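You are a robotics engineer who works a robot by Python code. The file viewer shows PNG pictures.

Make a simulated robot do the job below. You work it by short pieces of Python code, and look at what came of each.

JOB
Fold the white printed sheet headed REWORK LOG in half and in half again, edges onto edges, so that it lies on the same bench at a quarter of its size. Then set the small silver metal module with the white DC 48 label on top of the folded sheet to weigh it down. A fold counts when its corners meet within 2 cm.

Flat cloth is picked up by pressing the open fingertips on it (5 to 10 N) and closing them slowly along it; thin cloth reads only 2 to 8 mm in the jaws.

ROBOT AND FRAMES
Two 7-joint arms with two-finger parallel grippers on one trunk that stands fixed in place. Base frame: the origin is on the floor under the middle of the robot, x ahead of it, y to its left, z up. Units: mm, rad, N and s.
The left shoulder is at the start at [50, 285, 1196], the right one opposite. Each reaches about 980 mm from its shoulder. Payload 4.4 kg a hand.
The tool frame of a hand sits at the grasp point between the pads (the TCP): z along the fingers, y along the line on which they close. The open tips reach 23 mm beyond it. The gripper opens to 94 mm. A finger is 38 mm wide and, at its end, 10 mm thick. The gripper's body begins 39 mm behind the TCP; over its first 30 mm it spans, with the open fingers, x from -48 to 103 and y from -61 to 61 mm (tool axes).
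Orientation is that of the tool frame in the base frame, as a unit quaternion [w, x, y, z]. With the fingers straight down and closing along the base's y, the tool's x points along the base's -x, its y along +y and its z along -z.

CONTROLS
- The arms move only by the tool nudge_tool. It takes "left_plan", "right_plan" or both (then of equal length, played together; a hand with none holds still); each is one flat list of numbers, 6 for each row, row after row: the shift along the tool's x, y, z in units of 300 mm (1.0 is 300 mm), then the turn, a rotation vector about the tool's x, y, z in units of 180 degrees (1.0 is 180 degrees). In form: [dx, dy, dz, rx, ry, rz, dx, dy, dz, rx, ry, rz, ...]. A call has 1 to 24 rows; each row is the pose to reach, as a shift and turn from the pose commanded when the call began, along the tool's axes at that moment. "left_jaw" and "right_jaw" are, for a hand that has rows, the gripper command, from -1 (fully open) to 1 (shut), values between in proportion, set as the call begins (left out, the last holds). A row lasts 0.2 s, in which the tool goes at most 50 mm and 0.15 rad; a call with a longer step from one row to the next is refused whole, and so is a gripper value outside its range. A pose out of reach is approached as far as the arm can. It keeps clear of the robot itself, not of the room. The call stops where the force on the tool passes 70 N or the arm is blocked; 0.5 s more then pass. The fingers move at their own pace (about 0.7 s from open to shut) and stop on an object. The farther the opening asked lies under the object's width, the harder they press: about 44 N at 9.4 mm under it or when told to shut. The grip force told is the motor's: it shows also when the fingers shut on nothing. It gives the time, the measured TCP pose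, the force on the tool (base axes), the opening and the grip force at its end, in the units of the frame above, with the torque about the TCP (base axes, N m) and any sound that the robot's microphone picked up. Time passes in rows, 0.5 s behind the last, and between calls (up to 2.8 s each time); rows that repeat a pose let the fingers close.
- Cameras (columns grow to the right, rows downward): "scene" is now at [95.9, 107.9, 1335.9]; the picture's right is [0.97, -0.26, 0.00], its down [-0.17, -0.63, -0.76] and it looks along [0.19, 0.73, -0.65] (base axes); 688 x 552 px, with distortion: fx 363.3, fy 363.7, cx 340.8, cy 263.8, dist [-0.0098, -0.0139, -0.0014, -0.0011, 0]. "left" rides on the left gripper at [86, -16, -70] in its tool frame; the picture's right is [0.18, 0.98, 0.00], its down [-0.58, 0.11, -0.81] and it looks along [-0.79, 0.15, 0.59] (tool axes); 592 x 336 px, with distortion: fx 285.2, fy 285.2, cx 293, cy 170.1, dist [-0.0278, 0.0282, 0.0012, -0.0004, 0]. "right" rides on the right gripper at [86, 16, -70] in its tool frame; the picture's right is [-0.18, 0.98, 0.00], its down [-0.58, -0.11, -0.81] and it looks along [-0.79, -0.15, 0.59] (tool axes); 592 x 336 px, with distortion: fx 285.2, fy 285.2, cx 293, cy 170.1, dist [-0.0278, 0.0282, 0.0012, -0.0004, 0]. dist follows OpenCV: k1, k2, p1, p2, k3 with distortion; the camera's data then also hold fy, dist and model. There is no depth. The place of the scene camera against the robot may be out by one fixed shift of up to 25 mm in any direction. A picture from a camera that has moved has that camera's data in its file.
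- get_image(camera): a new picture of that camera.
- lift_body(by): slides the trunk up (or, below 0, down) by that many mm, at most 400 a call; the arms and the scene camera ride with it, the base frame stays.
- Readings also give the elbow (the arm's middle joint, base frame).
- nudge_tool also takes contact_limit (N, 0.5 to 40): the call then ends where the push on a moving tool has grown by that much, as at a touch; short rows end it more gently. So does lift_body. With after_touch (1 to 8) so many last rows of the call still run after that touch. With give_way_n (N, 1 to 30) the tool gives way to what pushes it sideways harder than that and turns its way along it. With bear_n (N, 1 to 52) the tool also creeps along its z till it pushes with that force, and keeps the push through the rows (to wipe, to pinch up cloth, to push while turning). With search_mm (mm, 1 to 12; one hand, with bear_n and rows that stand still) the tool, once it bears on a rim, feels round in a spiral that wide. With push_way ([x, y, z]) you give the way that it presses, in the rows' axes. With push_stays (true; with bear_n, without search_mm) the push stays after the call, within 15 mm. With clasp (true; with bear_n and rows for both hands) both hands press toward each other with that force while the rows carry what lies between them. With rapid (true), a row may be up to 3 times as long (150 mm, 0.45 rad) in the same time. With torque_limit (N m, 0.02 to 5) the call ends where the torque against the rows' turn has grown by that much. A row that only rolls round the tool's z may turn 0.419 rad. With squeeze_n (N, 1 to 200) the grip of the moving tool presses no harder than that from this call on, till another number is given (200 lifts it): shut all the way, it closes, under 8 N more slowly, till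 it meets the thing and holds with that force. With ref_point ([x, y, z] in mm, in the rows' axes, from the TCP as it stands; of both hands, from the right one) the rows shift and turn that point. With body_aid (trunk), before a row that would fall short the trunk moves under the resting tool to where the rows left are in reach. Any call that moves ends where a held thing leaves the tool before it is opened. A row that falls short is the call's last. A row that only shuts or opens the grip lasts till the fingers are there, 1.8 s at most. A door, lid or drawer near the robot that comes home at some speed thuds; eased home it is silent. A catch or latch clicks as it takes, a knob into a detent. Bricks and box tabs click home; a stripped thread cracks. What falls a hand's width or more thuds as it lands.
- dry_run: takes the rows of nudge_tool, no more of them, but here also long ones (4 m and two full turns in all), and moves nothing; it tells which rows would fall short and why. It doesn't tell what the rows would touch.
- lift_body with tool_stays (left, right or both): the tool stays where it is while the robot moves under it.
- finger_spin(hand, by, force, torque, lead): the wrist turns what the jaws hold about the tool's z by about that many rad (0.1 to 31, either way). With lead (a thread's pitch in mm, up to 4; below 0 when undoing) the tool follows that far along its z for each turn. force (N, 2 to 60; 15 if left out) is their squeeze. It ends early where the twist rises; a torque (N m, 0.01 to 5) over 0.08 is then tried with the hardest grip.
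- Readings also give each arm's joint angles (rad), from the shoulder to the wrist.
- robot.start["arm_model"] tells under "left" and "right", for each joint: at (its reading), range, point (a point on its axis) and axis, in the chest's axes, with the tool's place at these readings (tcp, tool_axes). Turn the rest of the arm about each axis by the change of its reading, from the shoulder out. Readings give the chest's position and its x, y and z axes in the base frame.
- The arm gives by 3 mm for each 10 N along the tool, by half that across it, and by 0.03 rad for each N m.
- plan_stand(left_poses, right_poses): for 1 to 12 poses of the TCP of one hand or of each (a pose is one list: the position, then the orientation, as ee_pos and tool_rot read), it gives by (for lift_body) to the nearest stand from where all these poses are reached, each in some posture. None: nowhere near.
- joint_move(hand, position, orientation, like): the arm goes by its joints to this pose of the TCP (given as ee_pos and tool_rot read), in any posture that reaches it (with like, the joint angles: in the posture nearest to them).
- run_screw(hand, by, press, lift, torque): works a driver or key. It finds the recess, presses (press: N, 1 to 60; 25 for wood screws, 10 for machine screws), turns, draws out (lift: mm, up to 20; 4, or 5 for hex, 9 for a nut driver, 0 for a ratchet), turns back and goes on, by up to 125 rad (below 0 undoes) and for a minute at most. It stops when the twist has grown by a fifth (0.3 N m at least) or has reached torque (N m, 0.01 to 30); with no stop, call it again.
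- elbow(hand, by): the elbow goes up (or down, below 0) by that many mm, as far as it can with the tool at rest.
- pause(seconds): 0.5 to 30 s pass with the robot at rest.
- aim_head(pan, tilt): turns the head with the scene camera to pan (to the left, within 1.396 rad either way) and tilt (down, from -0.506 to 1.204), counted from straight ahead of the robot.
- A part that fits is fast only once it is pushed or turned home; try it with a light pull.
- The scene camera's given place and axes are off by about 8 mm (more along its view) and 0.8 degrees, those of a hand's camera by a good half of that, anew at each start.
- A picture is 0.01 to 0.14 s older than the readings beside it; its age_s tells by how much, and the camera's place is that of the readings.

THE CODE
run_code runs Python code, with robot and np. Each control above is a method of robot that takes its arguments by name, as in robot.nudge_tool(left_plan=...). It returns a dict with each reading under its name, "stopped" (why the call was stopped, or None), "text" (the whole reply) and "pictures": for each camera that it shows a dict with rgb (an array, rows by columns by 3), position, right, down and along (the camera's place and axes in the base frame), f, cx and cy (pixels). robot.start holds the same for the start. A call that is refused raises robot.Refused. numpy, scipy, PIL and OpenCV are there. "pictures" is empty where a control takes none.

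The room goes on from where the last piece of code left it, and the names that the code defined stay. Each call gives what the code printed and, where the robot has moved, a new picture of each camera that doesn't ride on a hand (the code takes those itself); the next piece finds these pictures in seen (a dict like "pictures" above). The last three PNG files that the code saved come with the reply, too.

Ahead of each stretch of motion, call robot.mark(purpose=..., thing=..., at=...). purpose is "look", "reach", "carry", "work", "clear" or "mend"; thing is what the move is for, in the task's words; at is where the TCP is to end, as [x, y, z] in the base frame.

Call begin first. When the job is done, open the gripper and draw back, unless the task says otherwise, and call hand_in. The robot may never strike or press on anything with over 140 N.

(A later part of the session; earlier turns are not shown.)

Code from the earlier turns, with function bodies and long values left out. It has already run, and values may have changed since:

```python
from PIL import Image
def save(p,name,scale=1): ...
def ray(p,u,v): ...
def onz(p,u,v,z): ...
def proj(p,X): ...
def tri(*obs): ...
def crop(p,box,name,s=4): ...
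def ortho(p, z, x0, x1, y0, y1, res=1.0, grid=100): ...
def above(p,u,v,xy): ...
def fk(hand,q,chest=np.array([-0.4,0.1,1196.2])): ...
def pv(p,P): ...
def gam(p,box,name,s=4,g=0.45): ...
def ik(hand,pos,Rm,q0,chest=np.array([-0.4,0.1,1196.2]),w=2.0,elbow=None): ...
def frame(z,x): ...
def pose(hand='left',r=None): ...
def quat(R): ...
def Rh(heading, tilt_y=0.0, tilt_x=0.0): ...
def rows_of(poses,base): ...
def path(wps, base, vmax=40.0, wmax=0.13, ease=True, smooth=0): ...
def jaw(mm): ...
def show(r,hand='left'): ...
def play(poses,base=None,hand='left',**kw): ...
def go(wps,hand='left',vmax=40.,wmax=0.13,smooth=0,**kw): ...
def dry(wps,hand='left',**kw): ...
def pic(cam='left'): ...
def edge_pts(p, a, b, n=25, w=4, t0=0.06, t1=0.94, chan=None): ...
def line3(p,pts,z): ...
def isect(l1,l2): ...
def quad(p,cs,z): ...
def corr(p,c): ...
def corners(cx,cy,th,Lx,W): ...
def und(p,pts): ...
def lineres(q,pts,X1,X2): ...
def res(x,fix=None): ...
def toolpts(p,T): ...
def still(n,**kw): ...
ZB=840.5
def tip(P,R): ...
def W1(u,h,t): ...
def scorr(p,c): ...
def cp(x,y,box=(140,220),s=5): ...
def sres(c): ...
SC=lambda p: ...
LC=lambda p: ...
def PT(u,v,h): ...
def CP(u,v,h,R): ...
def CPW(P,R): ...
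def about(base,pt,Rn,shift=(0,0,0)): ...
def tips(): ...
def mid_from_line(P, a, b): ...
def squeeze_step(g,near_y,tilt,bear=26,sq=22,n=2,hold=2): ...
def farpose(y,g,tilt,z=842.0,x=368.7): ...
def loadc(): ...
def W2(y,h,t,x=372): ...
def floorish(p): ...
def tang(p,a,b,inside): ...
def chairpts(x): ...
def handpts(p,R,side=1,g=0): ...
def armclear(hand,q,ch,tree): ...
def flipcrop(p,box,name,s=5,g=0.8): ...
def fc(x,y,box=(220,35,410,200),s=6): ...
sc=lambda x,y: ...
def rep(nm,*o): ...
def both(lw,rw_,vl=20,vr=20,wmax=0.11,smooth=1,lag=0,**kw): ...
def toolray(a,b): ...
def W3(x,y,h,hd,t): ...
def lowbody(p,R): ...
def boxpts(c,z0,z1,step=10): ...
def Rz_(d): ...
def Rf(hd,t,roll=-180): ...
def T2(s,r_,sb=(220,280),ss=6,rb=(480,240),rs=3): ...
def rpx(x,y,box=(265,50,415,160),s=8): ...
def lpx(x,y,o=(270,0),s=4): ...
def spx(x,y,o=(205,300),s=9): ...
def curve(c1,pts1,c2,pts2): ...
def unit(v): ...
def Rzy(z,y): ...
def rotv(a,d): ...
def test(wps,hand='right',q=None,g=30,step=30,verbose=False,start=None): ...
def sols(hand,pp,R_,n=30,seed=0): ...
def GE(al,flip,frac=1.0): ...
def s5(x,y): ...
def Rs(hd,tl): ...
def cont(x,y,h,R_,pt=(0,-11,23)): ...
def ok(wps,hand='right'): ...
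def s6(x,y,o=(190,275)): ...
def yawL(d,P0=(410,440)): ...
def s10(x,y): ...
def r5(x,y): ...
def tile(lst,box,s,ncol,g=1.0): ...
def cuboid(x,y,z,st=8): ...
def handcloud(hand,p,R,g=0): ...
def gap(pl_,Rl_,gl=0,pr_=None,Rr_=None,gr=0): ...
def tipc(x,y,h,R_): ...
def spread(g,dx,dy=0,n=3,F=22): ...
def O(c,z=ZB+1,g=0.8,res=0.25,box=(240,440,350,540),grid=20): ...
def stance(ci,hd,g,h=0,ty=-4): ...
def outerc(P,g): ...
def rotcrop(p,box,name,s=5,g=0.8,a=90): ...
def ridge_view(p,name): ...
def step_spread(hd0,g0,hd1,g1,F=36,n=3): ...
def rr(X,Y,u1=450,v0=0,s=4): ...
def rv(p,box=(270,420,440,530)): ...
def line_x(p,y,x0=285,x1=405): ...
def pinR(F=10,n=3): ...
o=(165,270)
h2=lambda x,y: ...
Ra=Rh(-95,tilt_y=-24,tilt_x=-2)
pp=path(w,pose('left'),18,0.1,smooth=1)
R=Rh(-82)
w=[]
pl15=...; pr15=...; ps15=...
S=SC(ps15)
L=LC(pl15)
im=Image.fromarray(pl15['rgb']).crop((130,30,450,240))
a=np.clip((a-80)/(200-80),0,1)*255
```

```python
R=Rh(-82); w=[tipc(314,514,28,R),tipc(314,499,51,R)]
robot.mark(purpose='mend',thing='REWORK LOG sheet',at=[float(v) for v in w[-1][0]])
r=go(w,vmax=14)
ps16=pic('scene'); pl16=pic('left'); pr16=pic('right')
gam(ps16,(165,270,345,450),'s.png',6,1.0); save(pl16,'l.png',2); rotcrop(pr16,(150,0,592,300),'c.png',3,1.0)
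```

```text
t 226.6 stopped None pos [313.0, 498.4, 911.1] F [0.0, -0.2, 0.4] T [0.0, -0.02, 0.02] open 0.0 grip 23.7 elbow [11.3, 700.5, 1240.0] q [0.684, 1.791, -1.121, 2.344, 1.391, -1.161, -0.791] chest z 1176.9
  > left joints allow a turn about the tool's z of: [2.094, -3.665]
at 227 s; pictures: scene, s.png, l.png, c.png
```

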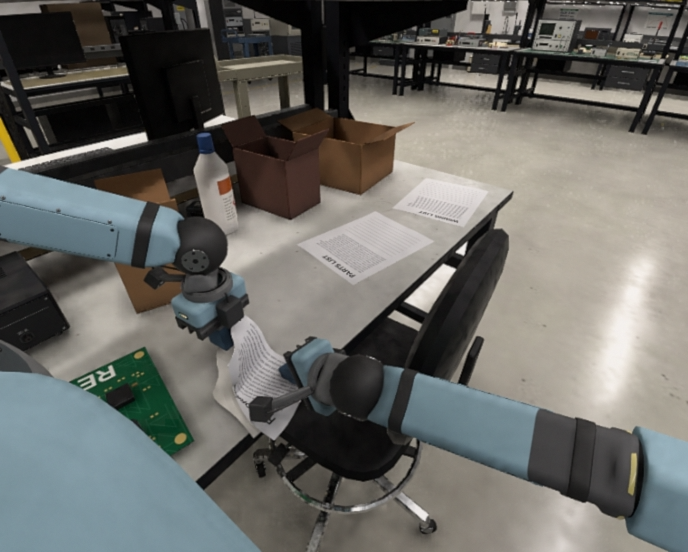

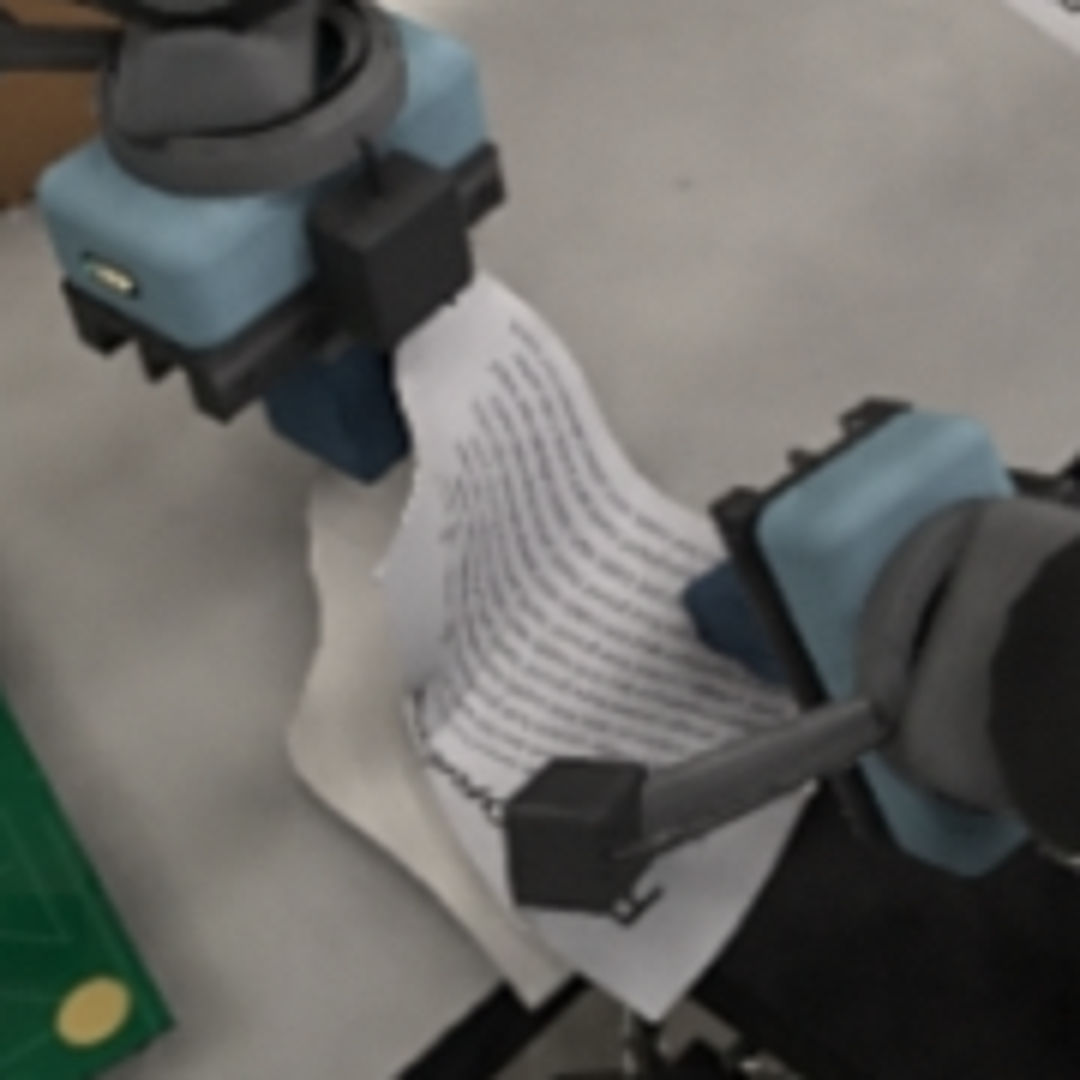

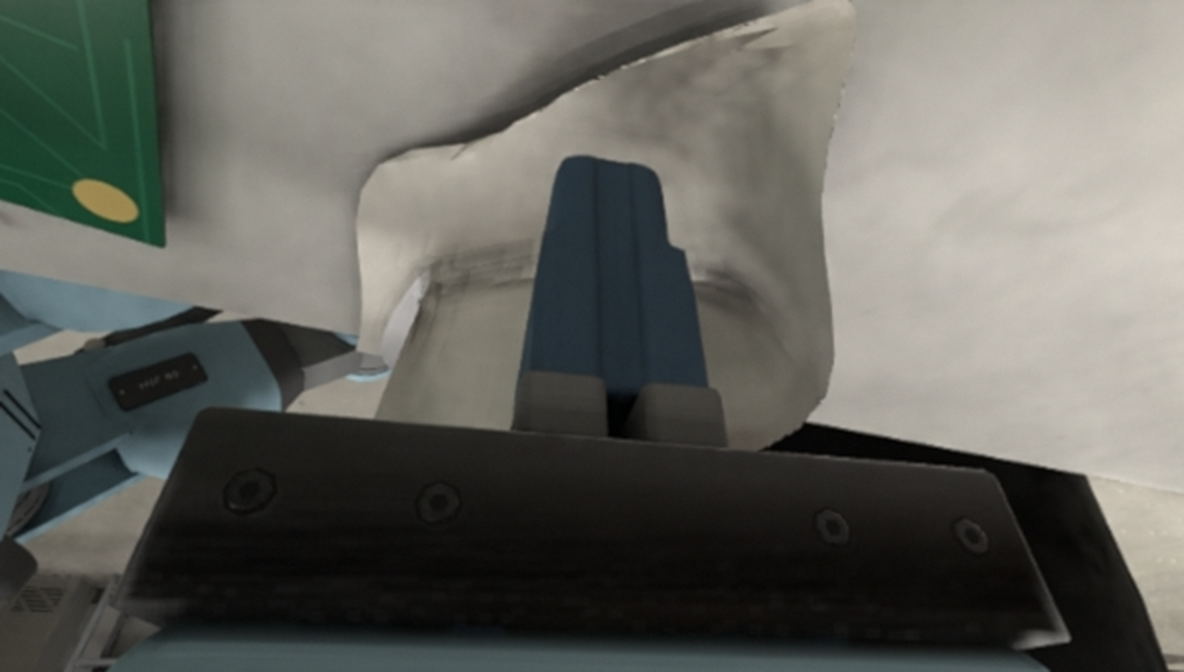

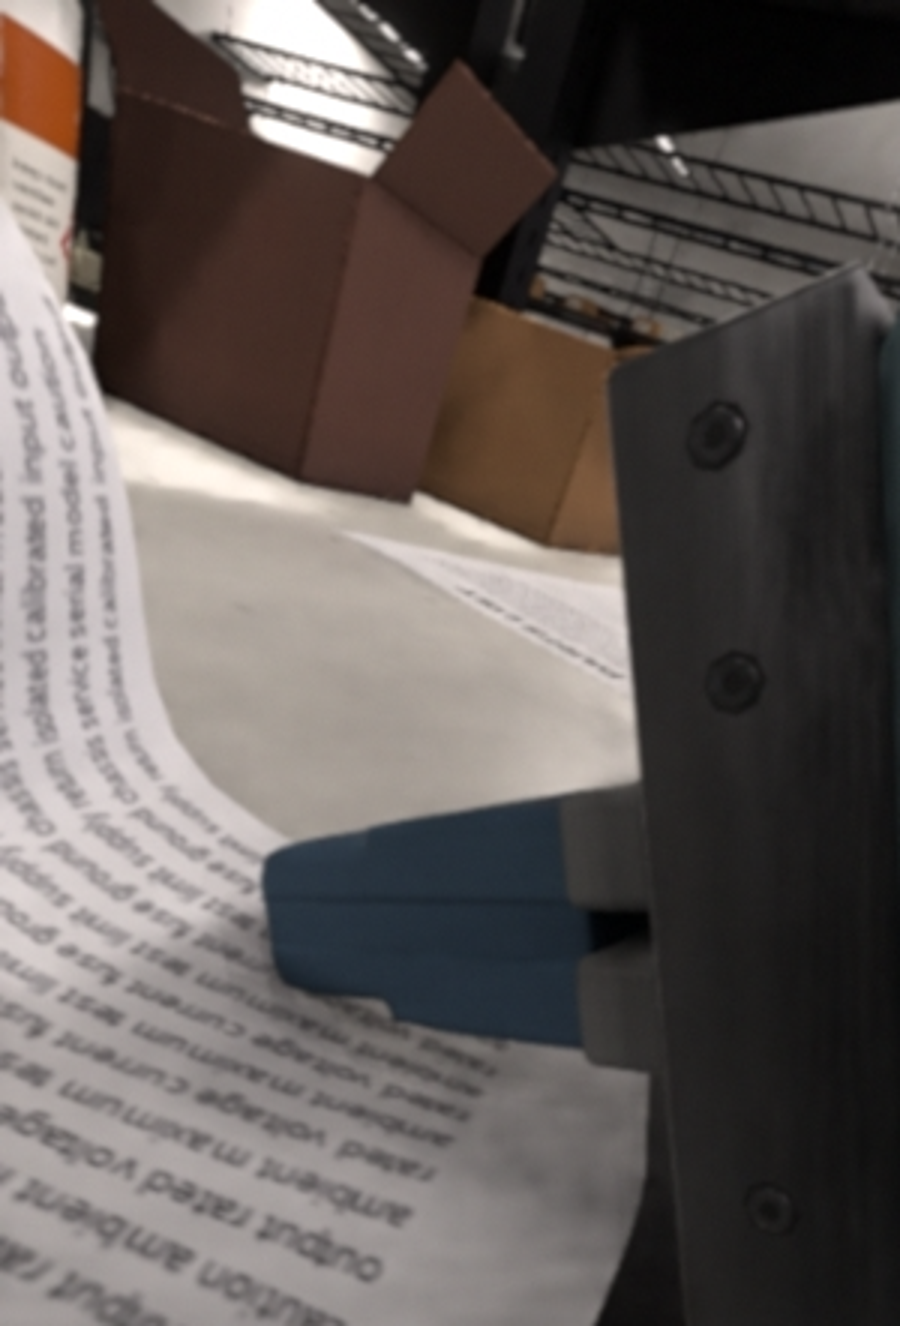

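```python
S=SC(ps16); L=LC(pl16)
print(curve(S,[s6(*a,o) for a in [(485,272),(315,490),(308,540),(318,600),(315,660),(288,740),(300,780),(380,840),(450,910),(530,1005)]],L,[h2(*b) for b in [(850,5),(700,42),(600,80),(500,130),(440,147),(385,160),(362,190),(357,240),(360,335)]]))
print('B corner/edge',curve(S,[s6(*a,o) for a in [(455,300),(395,350),(415,460),(378,575),(410,690)]],L,[h2(*b) for b in [(850,5),(825,200),(832,360),(820,405),(760,450)]]))
a=np.array(Image.fromarray(pl16['rgb']).crop((150,0,450,230))).astype(float); a=np.clip((a-60)/(210-60),0,1)*255; Image.fromarray(a.astype('u1')).resize((1200,920),Image.BICUBIC).save('l.png')
O(L,z=ZB+12,box=(230,410,380,580),g=1.3).save('a.png'); O(S,z=ZB+1,box=(220,440,300,560),g=1.3).save('b.png')
```

```text
[374. 545. 857.] 43.3 0.0
   [308. 516. 860.] 0.0 2.09
   [297. 503. 858.] 0.4 2.69
   [289. 490. 851.] 0.2 3.14
   [279. 479. 845.] 0.0 3.86
   [260. 462. 846.] 0.0 5.55
   [256. 452. 842.] 0.3 5.99
   [268. 445. 809.] 0.0 4.38
   [274. 431. 783.] 0.1 3.94
   [281. 412. 749.] 0.3 3.62
[[374.17 545.35 856.53]
 [307.7  515.62 859.73]
 [296.74 503.11 858.37]
 [289.23 490.14 850.67]
 [278.94 478.58 845.07]
 [259.64 461.72 846.38]
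 [256.02 452.22 842.42]
 [267.87 445.43 808.85]
 [274.47 431.22 782.65]
 [280.55 412.1  748.89]]
   [362. 515. 893.] 0.0 1.31
   [355. 543. 860.] 0.2 0.16
   [359. 540. 824.] 21.3 0.0
   [349. 535. 807.] 52.8 0.0
   [354. 524. 775.] 65.9 0.0
B corner/edge [[361.89 514.96 893.23]
 [354.7  543.47 860.12]
 [359.2  539.93 823.91]
 [349.26 534.52 807.2 ]
 [353.58 524.06 774.51]]
at 227 s; pictures: l.png, a.png, b.png
```

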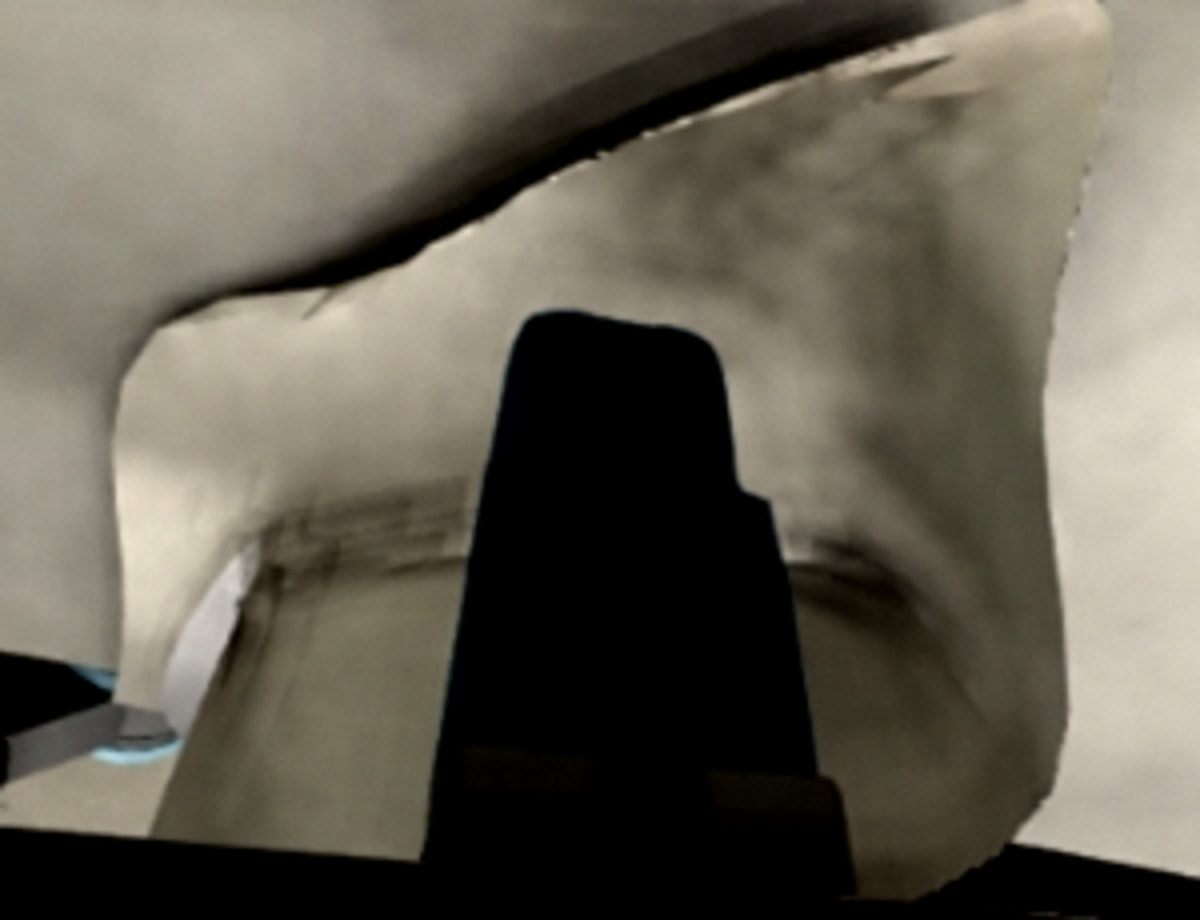

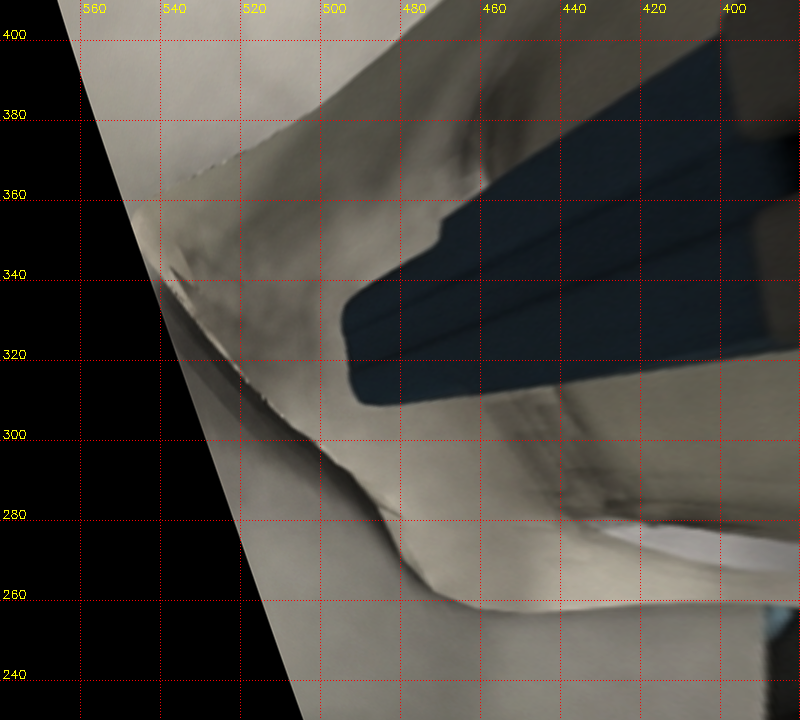

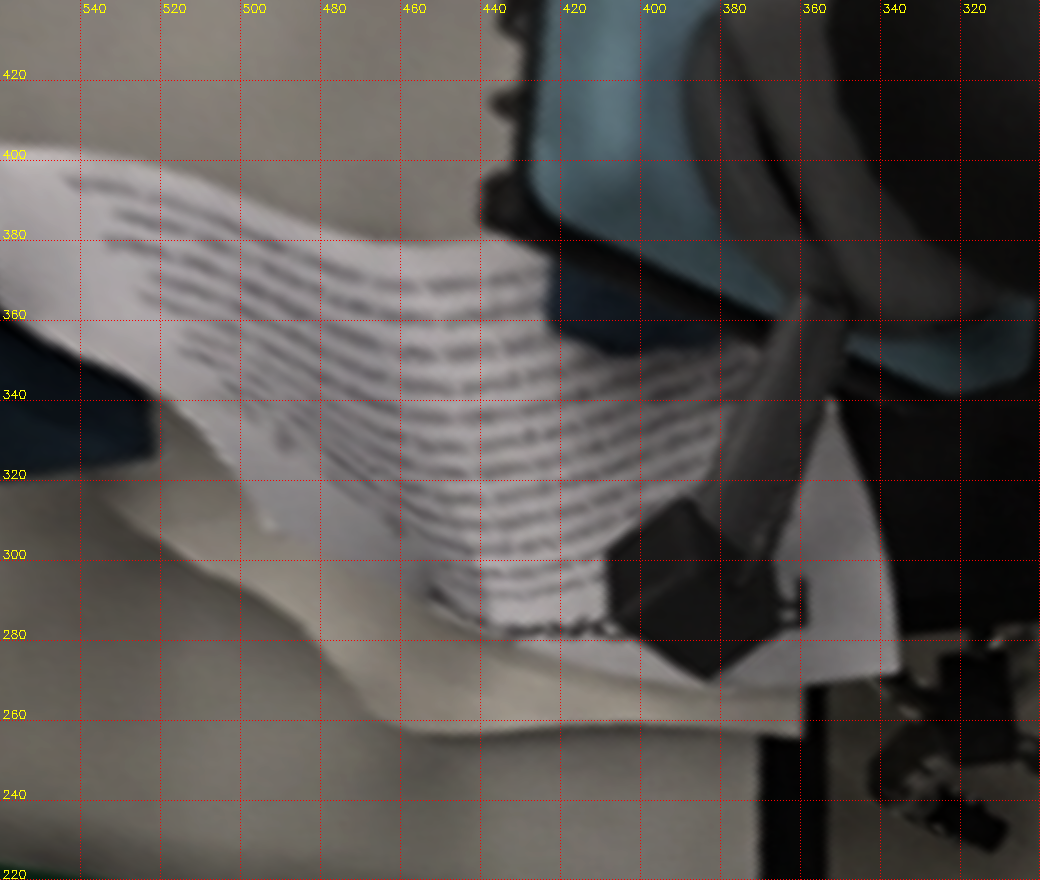

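```python
R=Rh(-82); w=[tipc(324,472,60,R),tipc(332,440,66,R)]
print([round(gap(*x,0)) for x in w])
robot.mark(purpose='mend',thing='REWORK LOG sheet',at=[float(v) for v in w[-1][0]])
if ok(w,'left'):
    r=go(w,vmax=14)
    ps17=pic('scene'); pl17=pic('left'); pr17=pic('right')
    gam(ps17,(165,270,345,450),'s.png',6,1.0); save(pl17,'l.png',2); rotcrop(pr17,(150,0,592,300),'c.png',3,1.0)
```

```text
[51, 34]
every row is in reach
t 228.4 stopped None pos [331.8, 442.8, 927.5] F [0.5, -0.2, 0.7] T [0.01, 0.02, 0.0] open 0.0 grip 23.8 elbow [44.7, 706.2, 1193.7] q [0.712, 1.649, -1.028, 2.402, 1.377, -1.312, -0.639] chest z 1177.0
  > left joints allow a turn about the tool's z of: [2.269, -3.491]
at 229 s; pictures: scene, s.png, l.png, c.png
```

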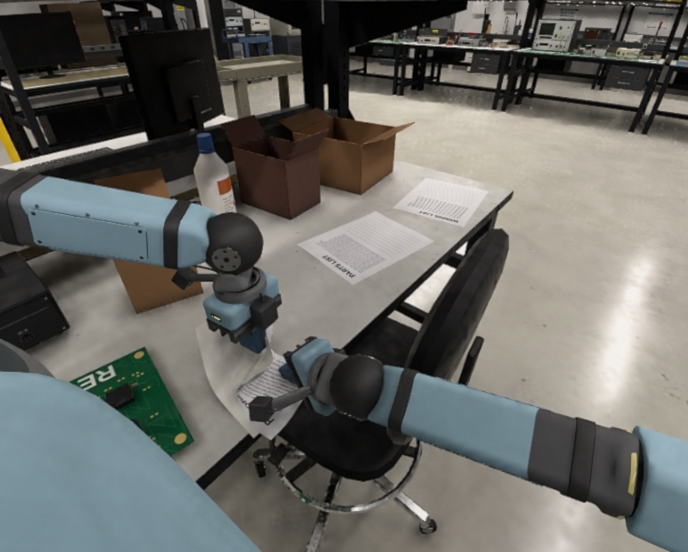

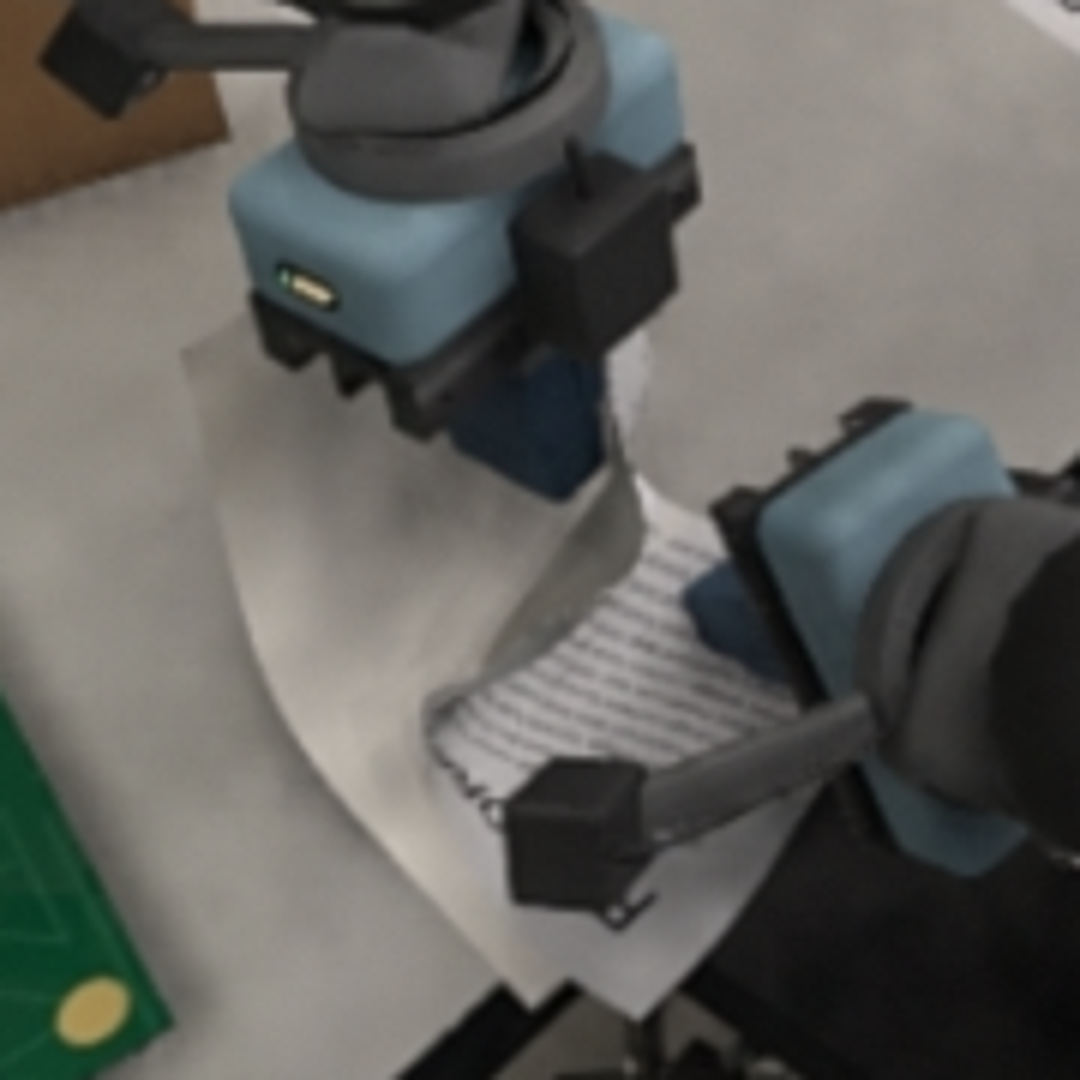

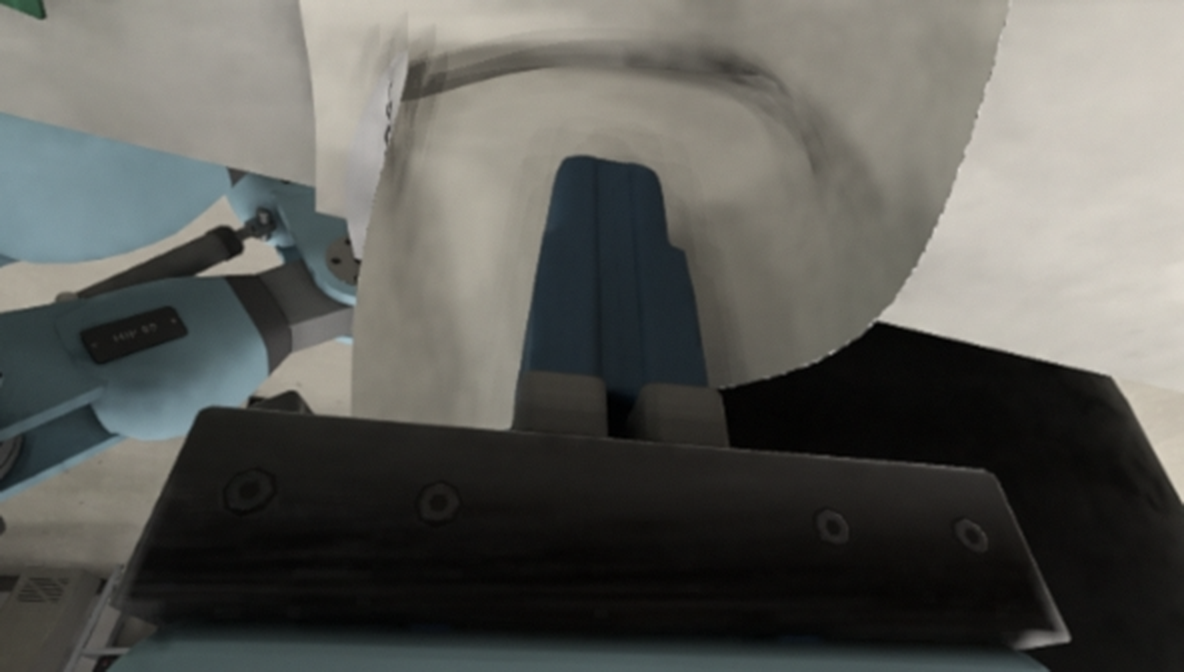

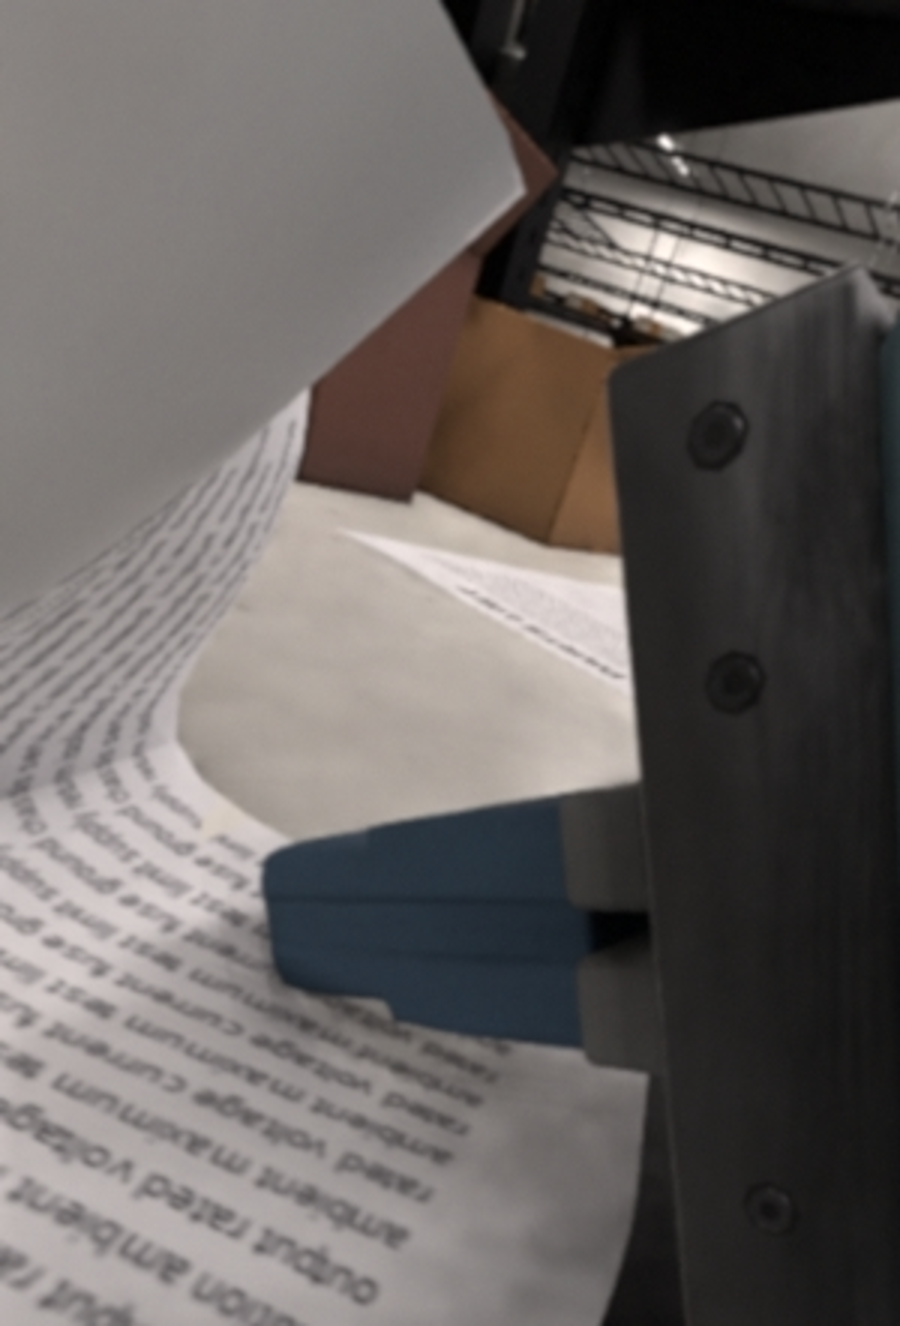

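```python
pr_,Rr_=pose('right')
robot.mark(purpose='mend',thing='REWORK LOG sheet',at=[float(v) for v in pr_+[0,0,8]])
r=go([tipc(326,464,58,Rh(-82))],vmax=12)
r=go([(pr_+[0,0,10],Rr_)],hand='right',vmax=5)
ps18=pic('scene'); pl18=pic('left'); pr18=pic('right')
gam(ps18,(165,270,345,450),'s.png',6,1.0); save(pl18,'l.png',2); O(SC(ps18),box=(220,440,300,560),g=1.3).save('b.png')
```

```text
t 230.3 stopped None pos [327.6, 462.4, 923.6] F [-0.6, 0.7, 0.1] T [0.02, 0.0, 0.0] open 0.0 grip 23.6 elbow [32.0, 704.1, 1213.7] q [0.695, 1.707, -1.049, 2.381, 1.386, -1.251, -0.693] chest z 1177.0
  > left joints allow a turn about the tool's z of: [2.269, -3.665]
t 231.8 stopped None pos [367.5, 388.5, 867.3] F [0.0, 0.2, -0.7] T [-0.01, 0.01, 0.0] open 0.0 grip 34.5 elbow [415.9, -135.3, 1025.4] q [1.19, -0.316, -1.794, 1.386, -2.454, 0.506, -0.916] chest z 1176.3
  > right joints allow a turn about the tool's z of: [1.222, -2.618]
at 232 s; pictures: scene, s.png, l.png, b.png
```

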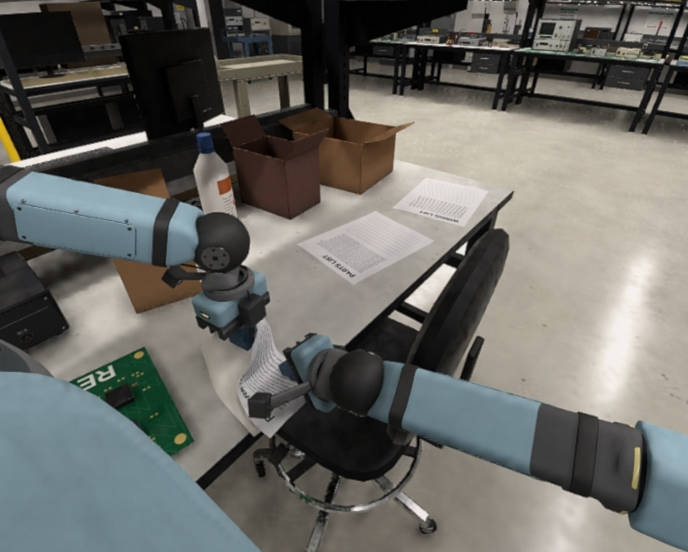

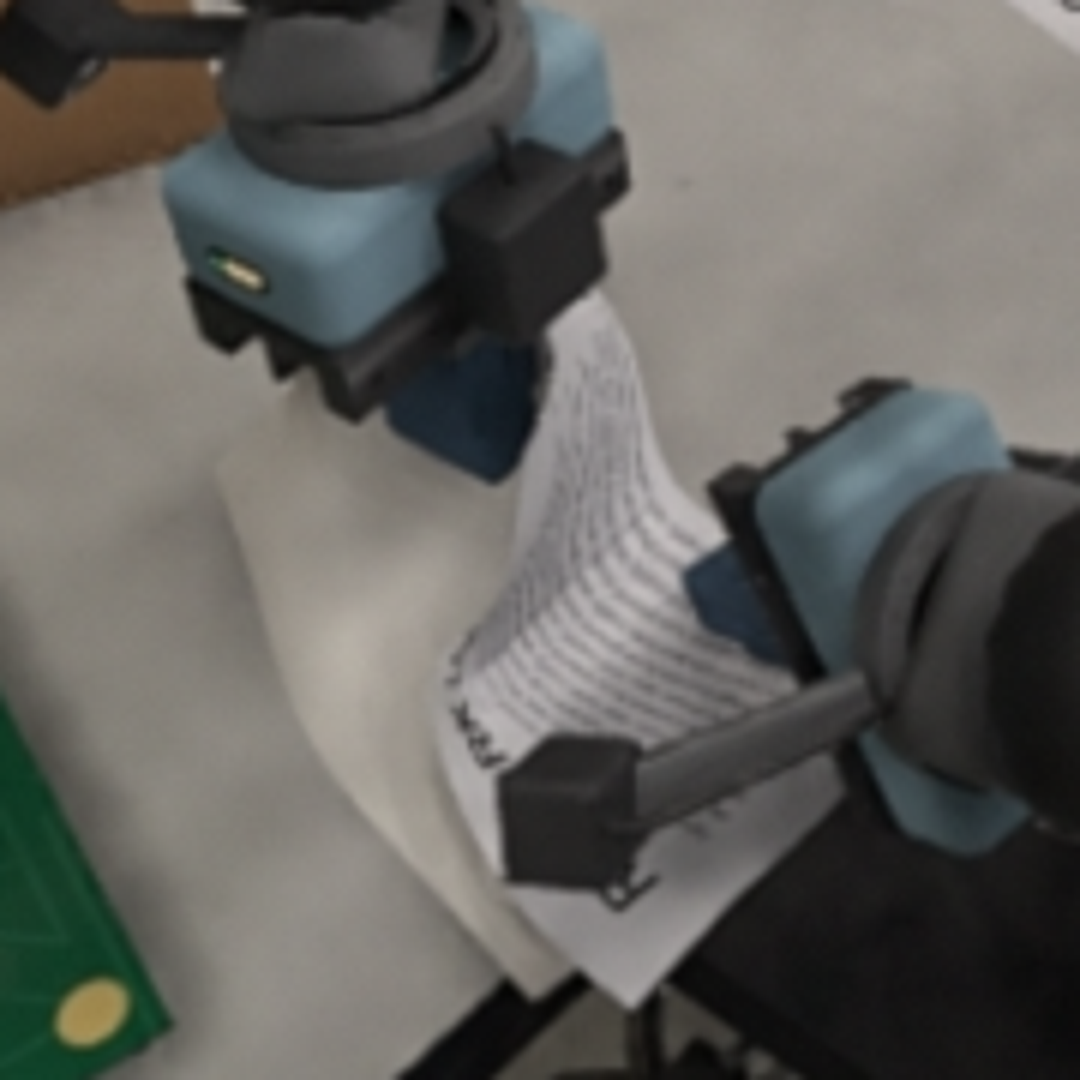

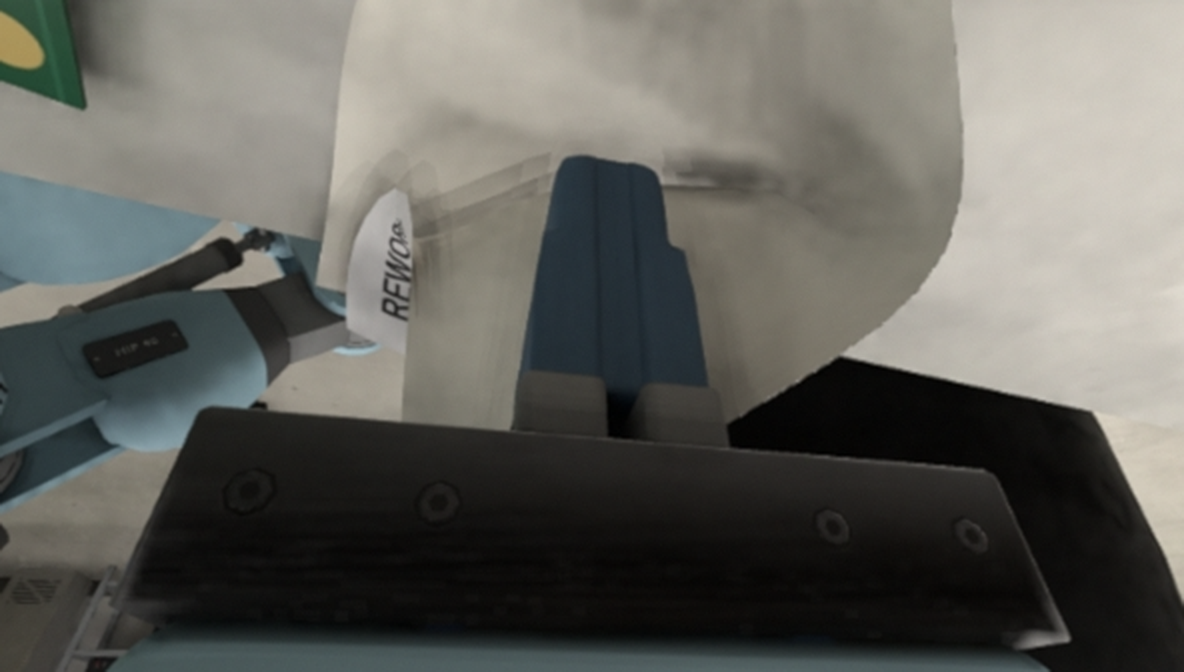

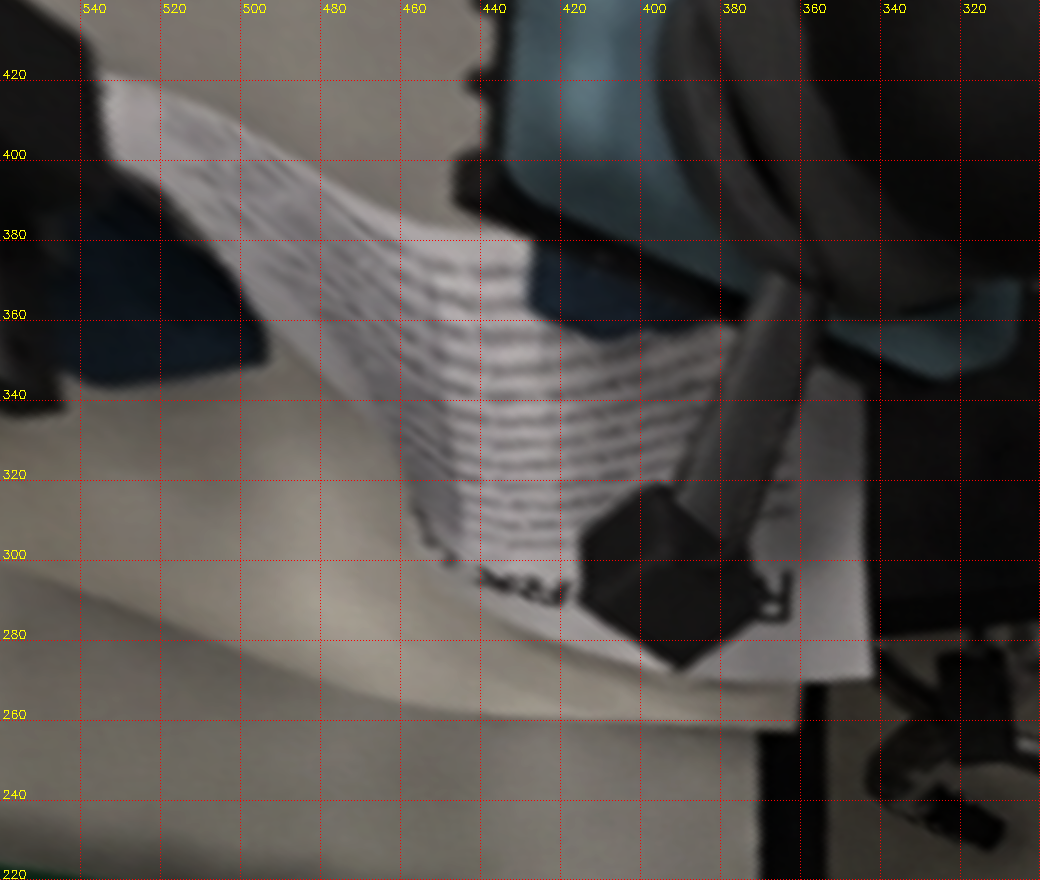

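```python
R=Rh(-85); w=[tipc(322,478,85,R),tipc(318,490,128,R)]
robot.mark(purpose='mend',thing='REWORK LOG sheet',at=[float(v) for v in w[-1][0]])
if ok(w,'left'):
    r=go(w,vmax=14,smooth=1)
    ps19=pic('scene'); pl19=pic('left'); pr19=pic('right')
    gam(ps19,(165,270,345,450),'s.png',6,1.0); save(pl19,'l.png',2); rotcrop(pr19,(0,0,592,300),'c.png',2,1.0)
```

```text
every row is in reach
t 233.7 stopped None pos [318.5, 490.1, 991.4] F [-0.5, 0.4, 0.7] T [-0.01, -0.01, 0.0] open 0.0 grip 23.5 elbow [-13.9, 691.1, 1249.6] q [0.812, 1.84, -0.988, 2.391, 1.581, -1.33, -0.88] chest z 1176.0
  > left joints allow a turn about the tool's z of: [2.094, -3.84]
at 234 s; pictures: scene, s.png, l.png, c.png
```

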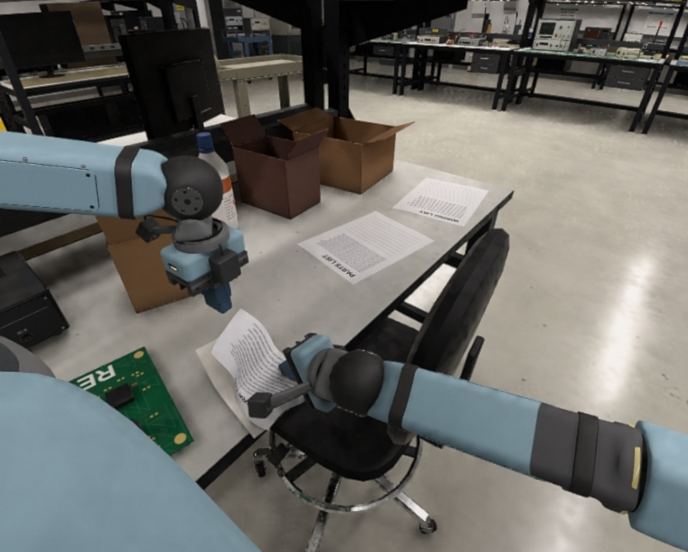

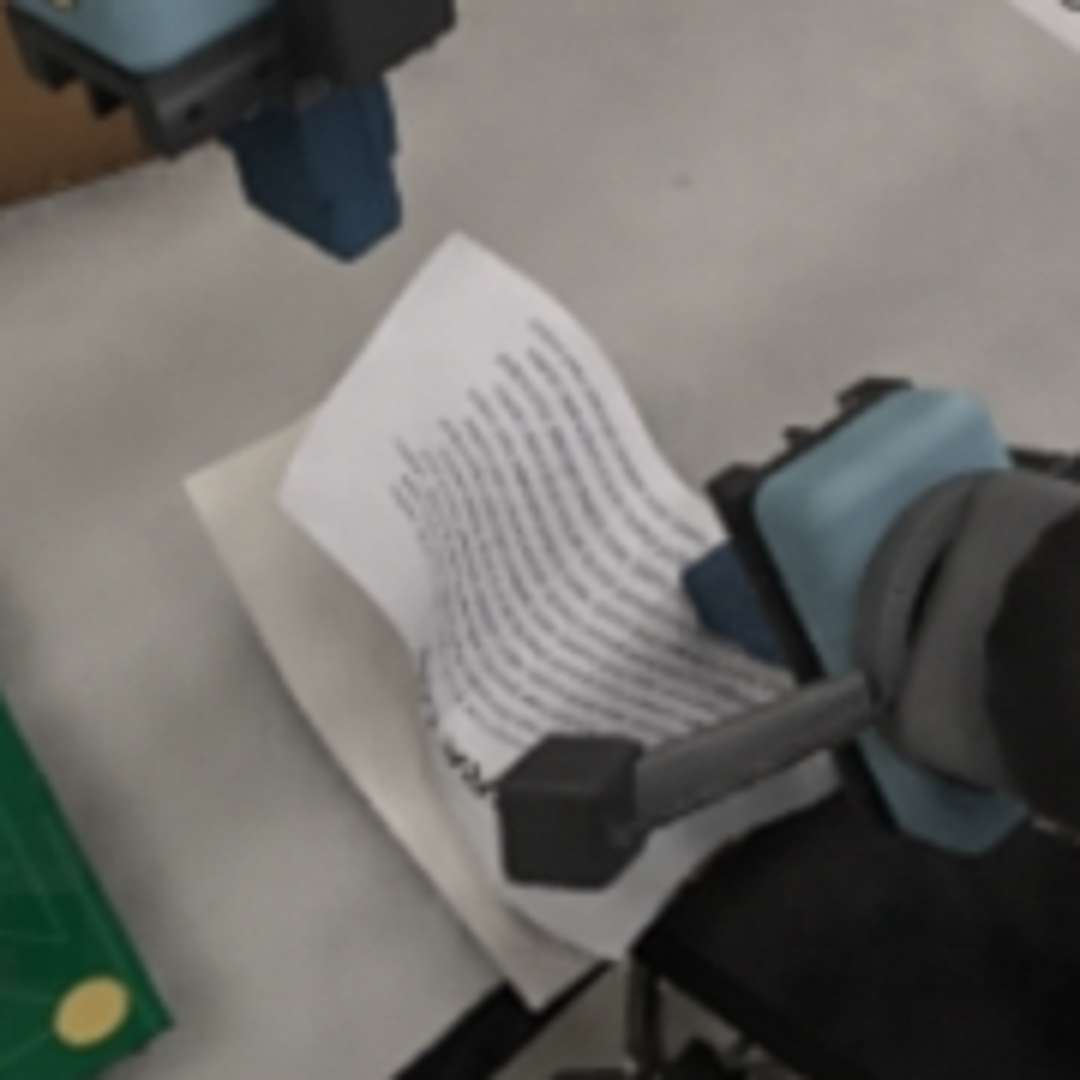

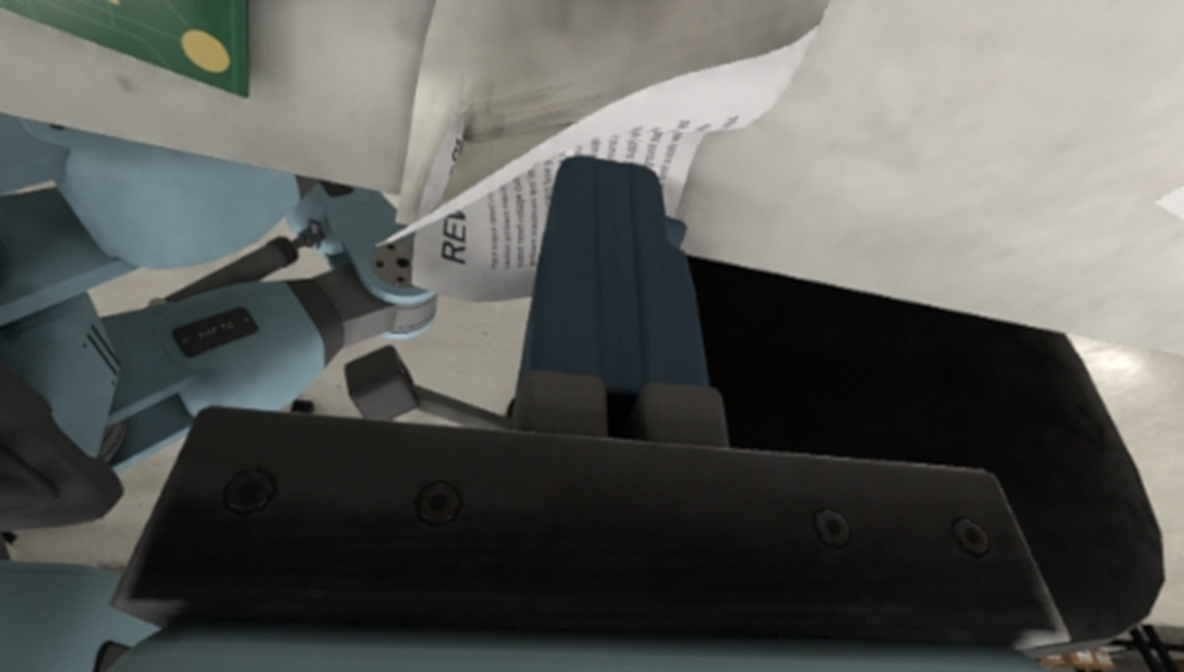

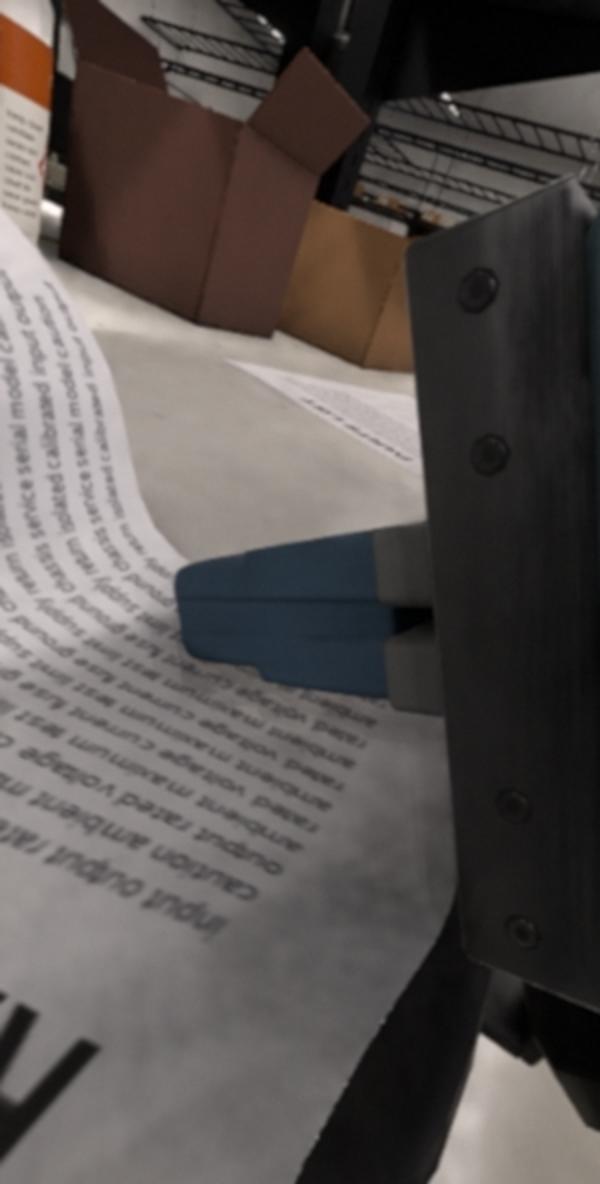

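```python
S=SC(ps19); L=LC(pl19)
for nm,a,b in [('B back',(280,500),(378,245)),("A' corner",(535,1010),(397,222)),("B' corner",(620,960),(413,290))]:
    print(nm,tri((S,*s6(*a,o)),(L,*h2(*b))))
print('A back',[onz(S,*s6(187,480,o),ZB+h).round() for h in (0,10,20,30)])
print('hinge top',[onz(S,*s6(457,233,o),ZB+h).round() for h in (20,40,60,80)])
print('A open edge');curve(S,[s6(*a,o) for a in [(260,630),(300,705),(360,795),(440,895)]],L,[h2(*b) for b in [(436,0),(418,70),(408,130),(397,222)]])
print('B back edge');curve(S,[s6(*a,o) for a in [(315,415),(360,345),(410,285),(450,240)]],L,[h2(*b) for b in [(378,245),(480,185),(560,130),(640,88),(720,65),(790,42),(818,25),(828,0)]])
print('hinge');curve(S,[s6(*a,o) for a in [(530,280),(590,340),(640,430),(680,480),(720,520)]],pr19,[rr(*b,592,0,2) for b in [(0,210),(45,270),(85,330),(115,400),(130,480),(150,540),(180,570)]])
O(S,box=(200,440,310,620),res=0.3,g=1.3).save('b.png'); O(pr19,z=ZB+4,box=(260,420,320,480),g=1.0).save('a.png')
```

```text
B back (array([268.79, 443.77, 942.51]), [array([-0.2,  0.1]), array([0.5, 0.2])])
A' corner (array([255.82, 357.57, 843.55]), [array([ 0.2, -0.1]), array([-0.3, -0.1])])
B' corner (array([268.78, 337.99, 869.61]), [array([ 0.3, -0.2]), array([-0.3, -0.2])])
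A back [array([293., 564., 840.]), array([289., 554., 850.]), array([286., 545., 860.]), array([283., 535., 870.])]
hinge top [array([398., 570., 860.]), array([387., 550., 880.]), array([375., 529., 900.]), array([364., 509., 920.])]
A open edge
   [270. 480. 865.] 2.2 0.0
   [268. 470. 844.] 0.0 0.0
   [263. 435. 845.] 0.0 1.27
   [259. 398. 844.] 0.0 2.31
B back edge
   [292. 466. 936.] 0.2 0.91
   [319. 489. 925.] 0.1 2.32
   [344. 505. 918.] 0.1 3.69
   [365. 516. 913.] 0.1 4.89
hinge
   [377. 499. 899.] 0.2 0.69
   [380. 478. 886.] 0.0 2.05
   [376. 455. 869.] 0.1 3.47
   [381. 448. 849.] 0.0 4.67
   [382. 433. 843.] 0.1 5.97
at 234 s; pictures: b.png, a.png
```

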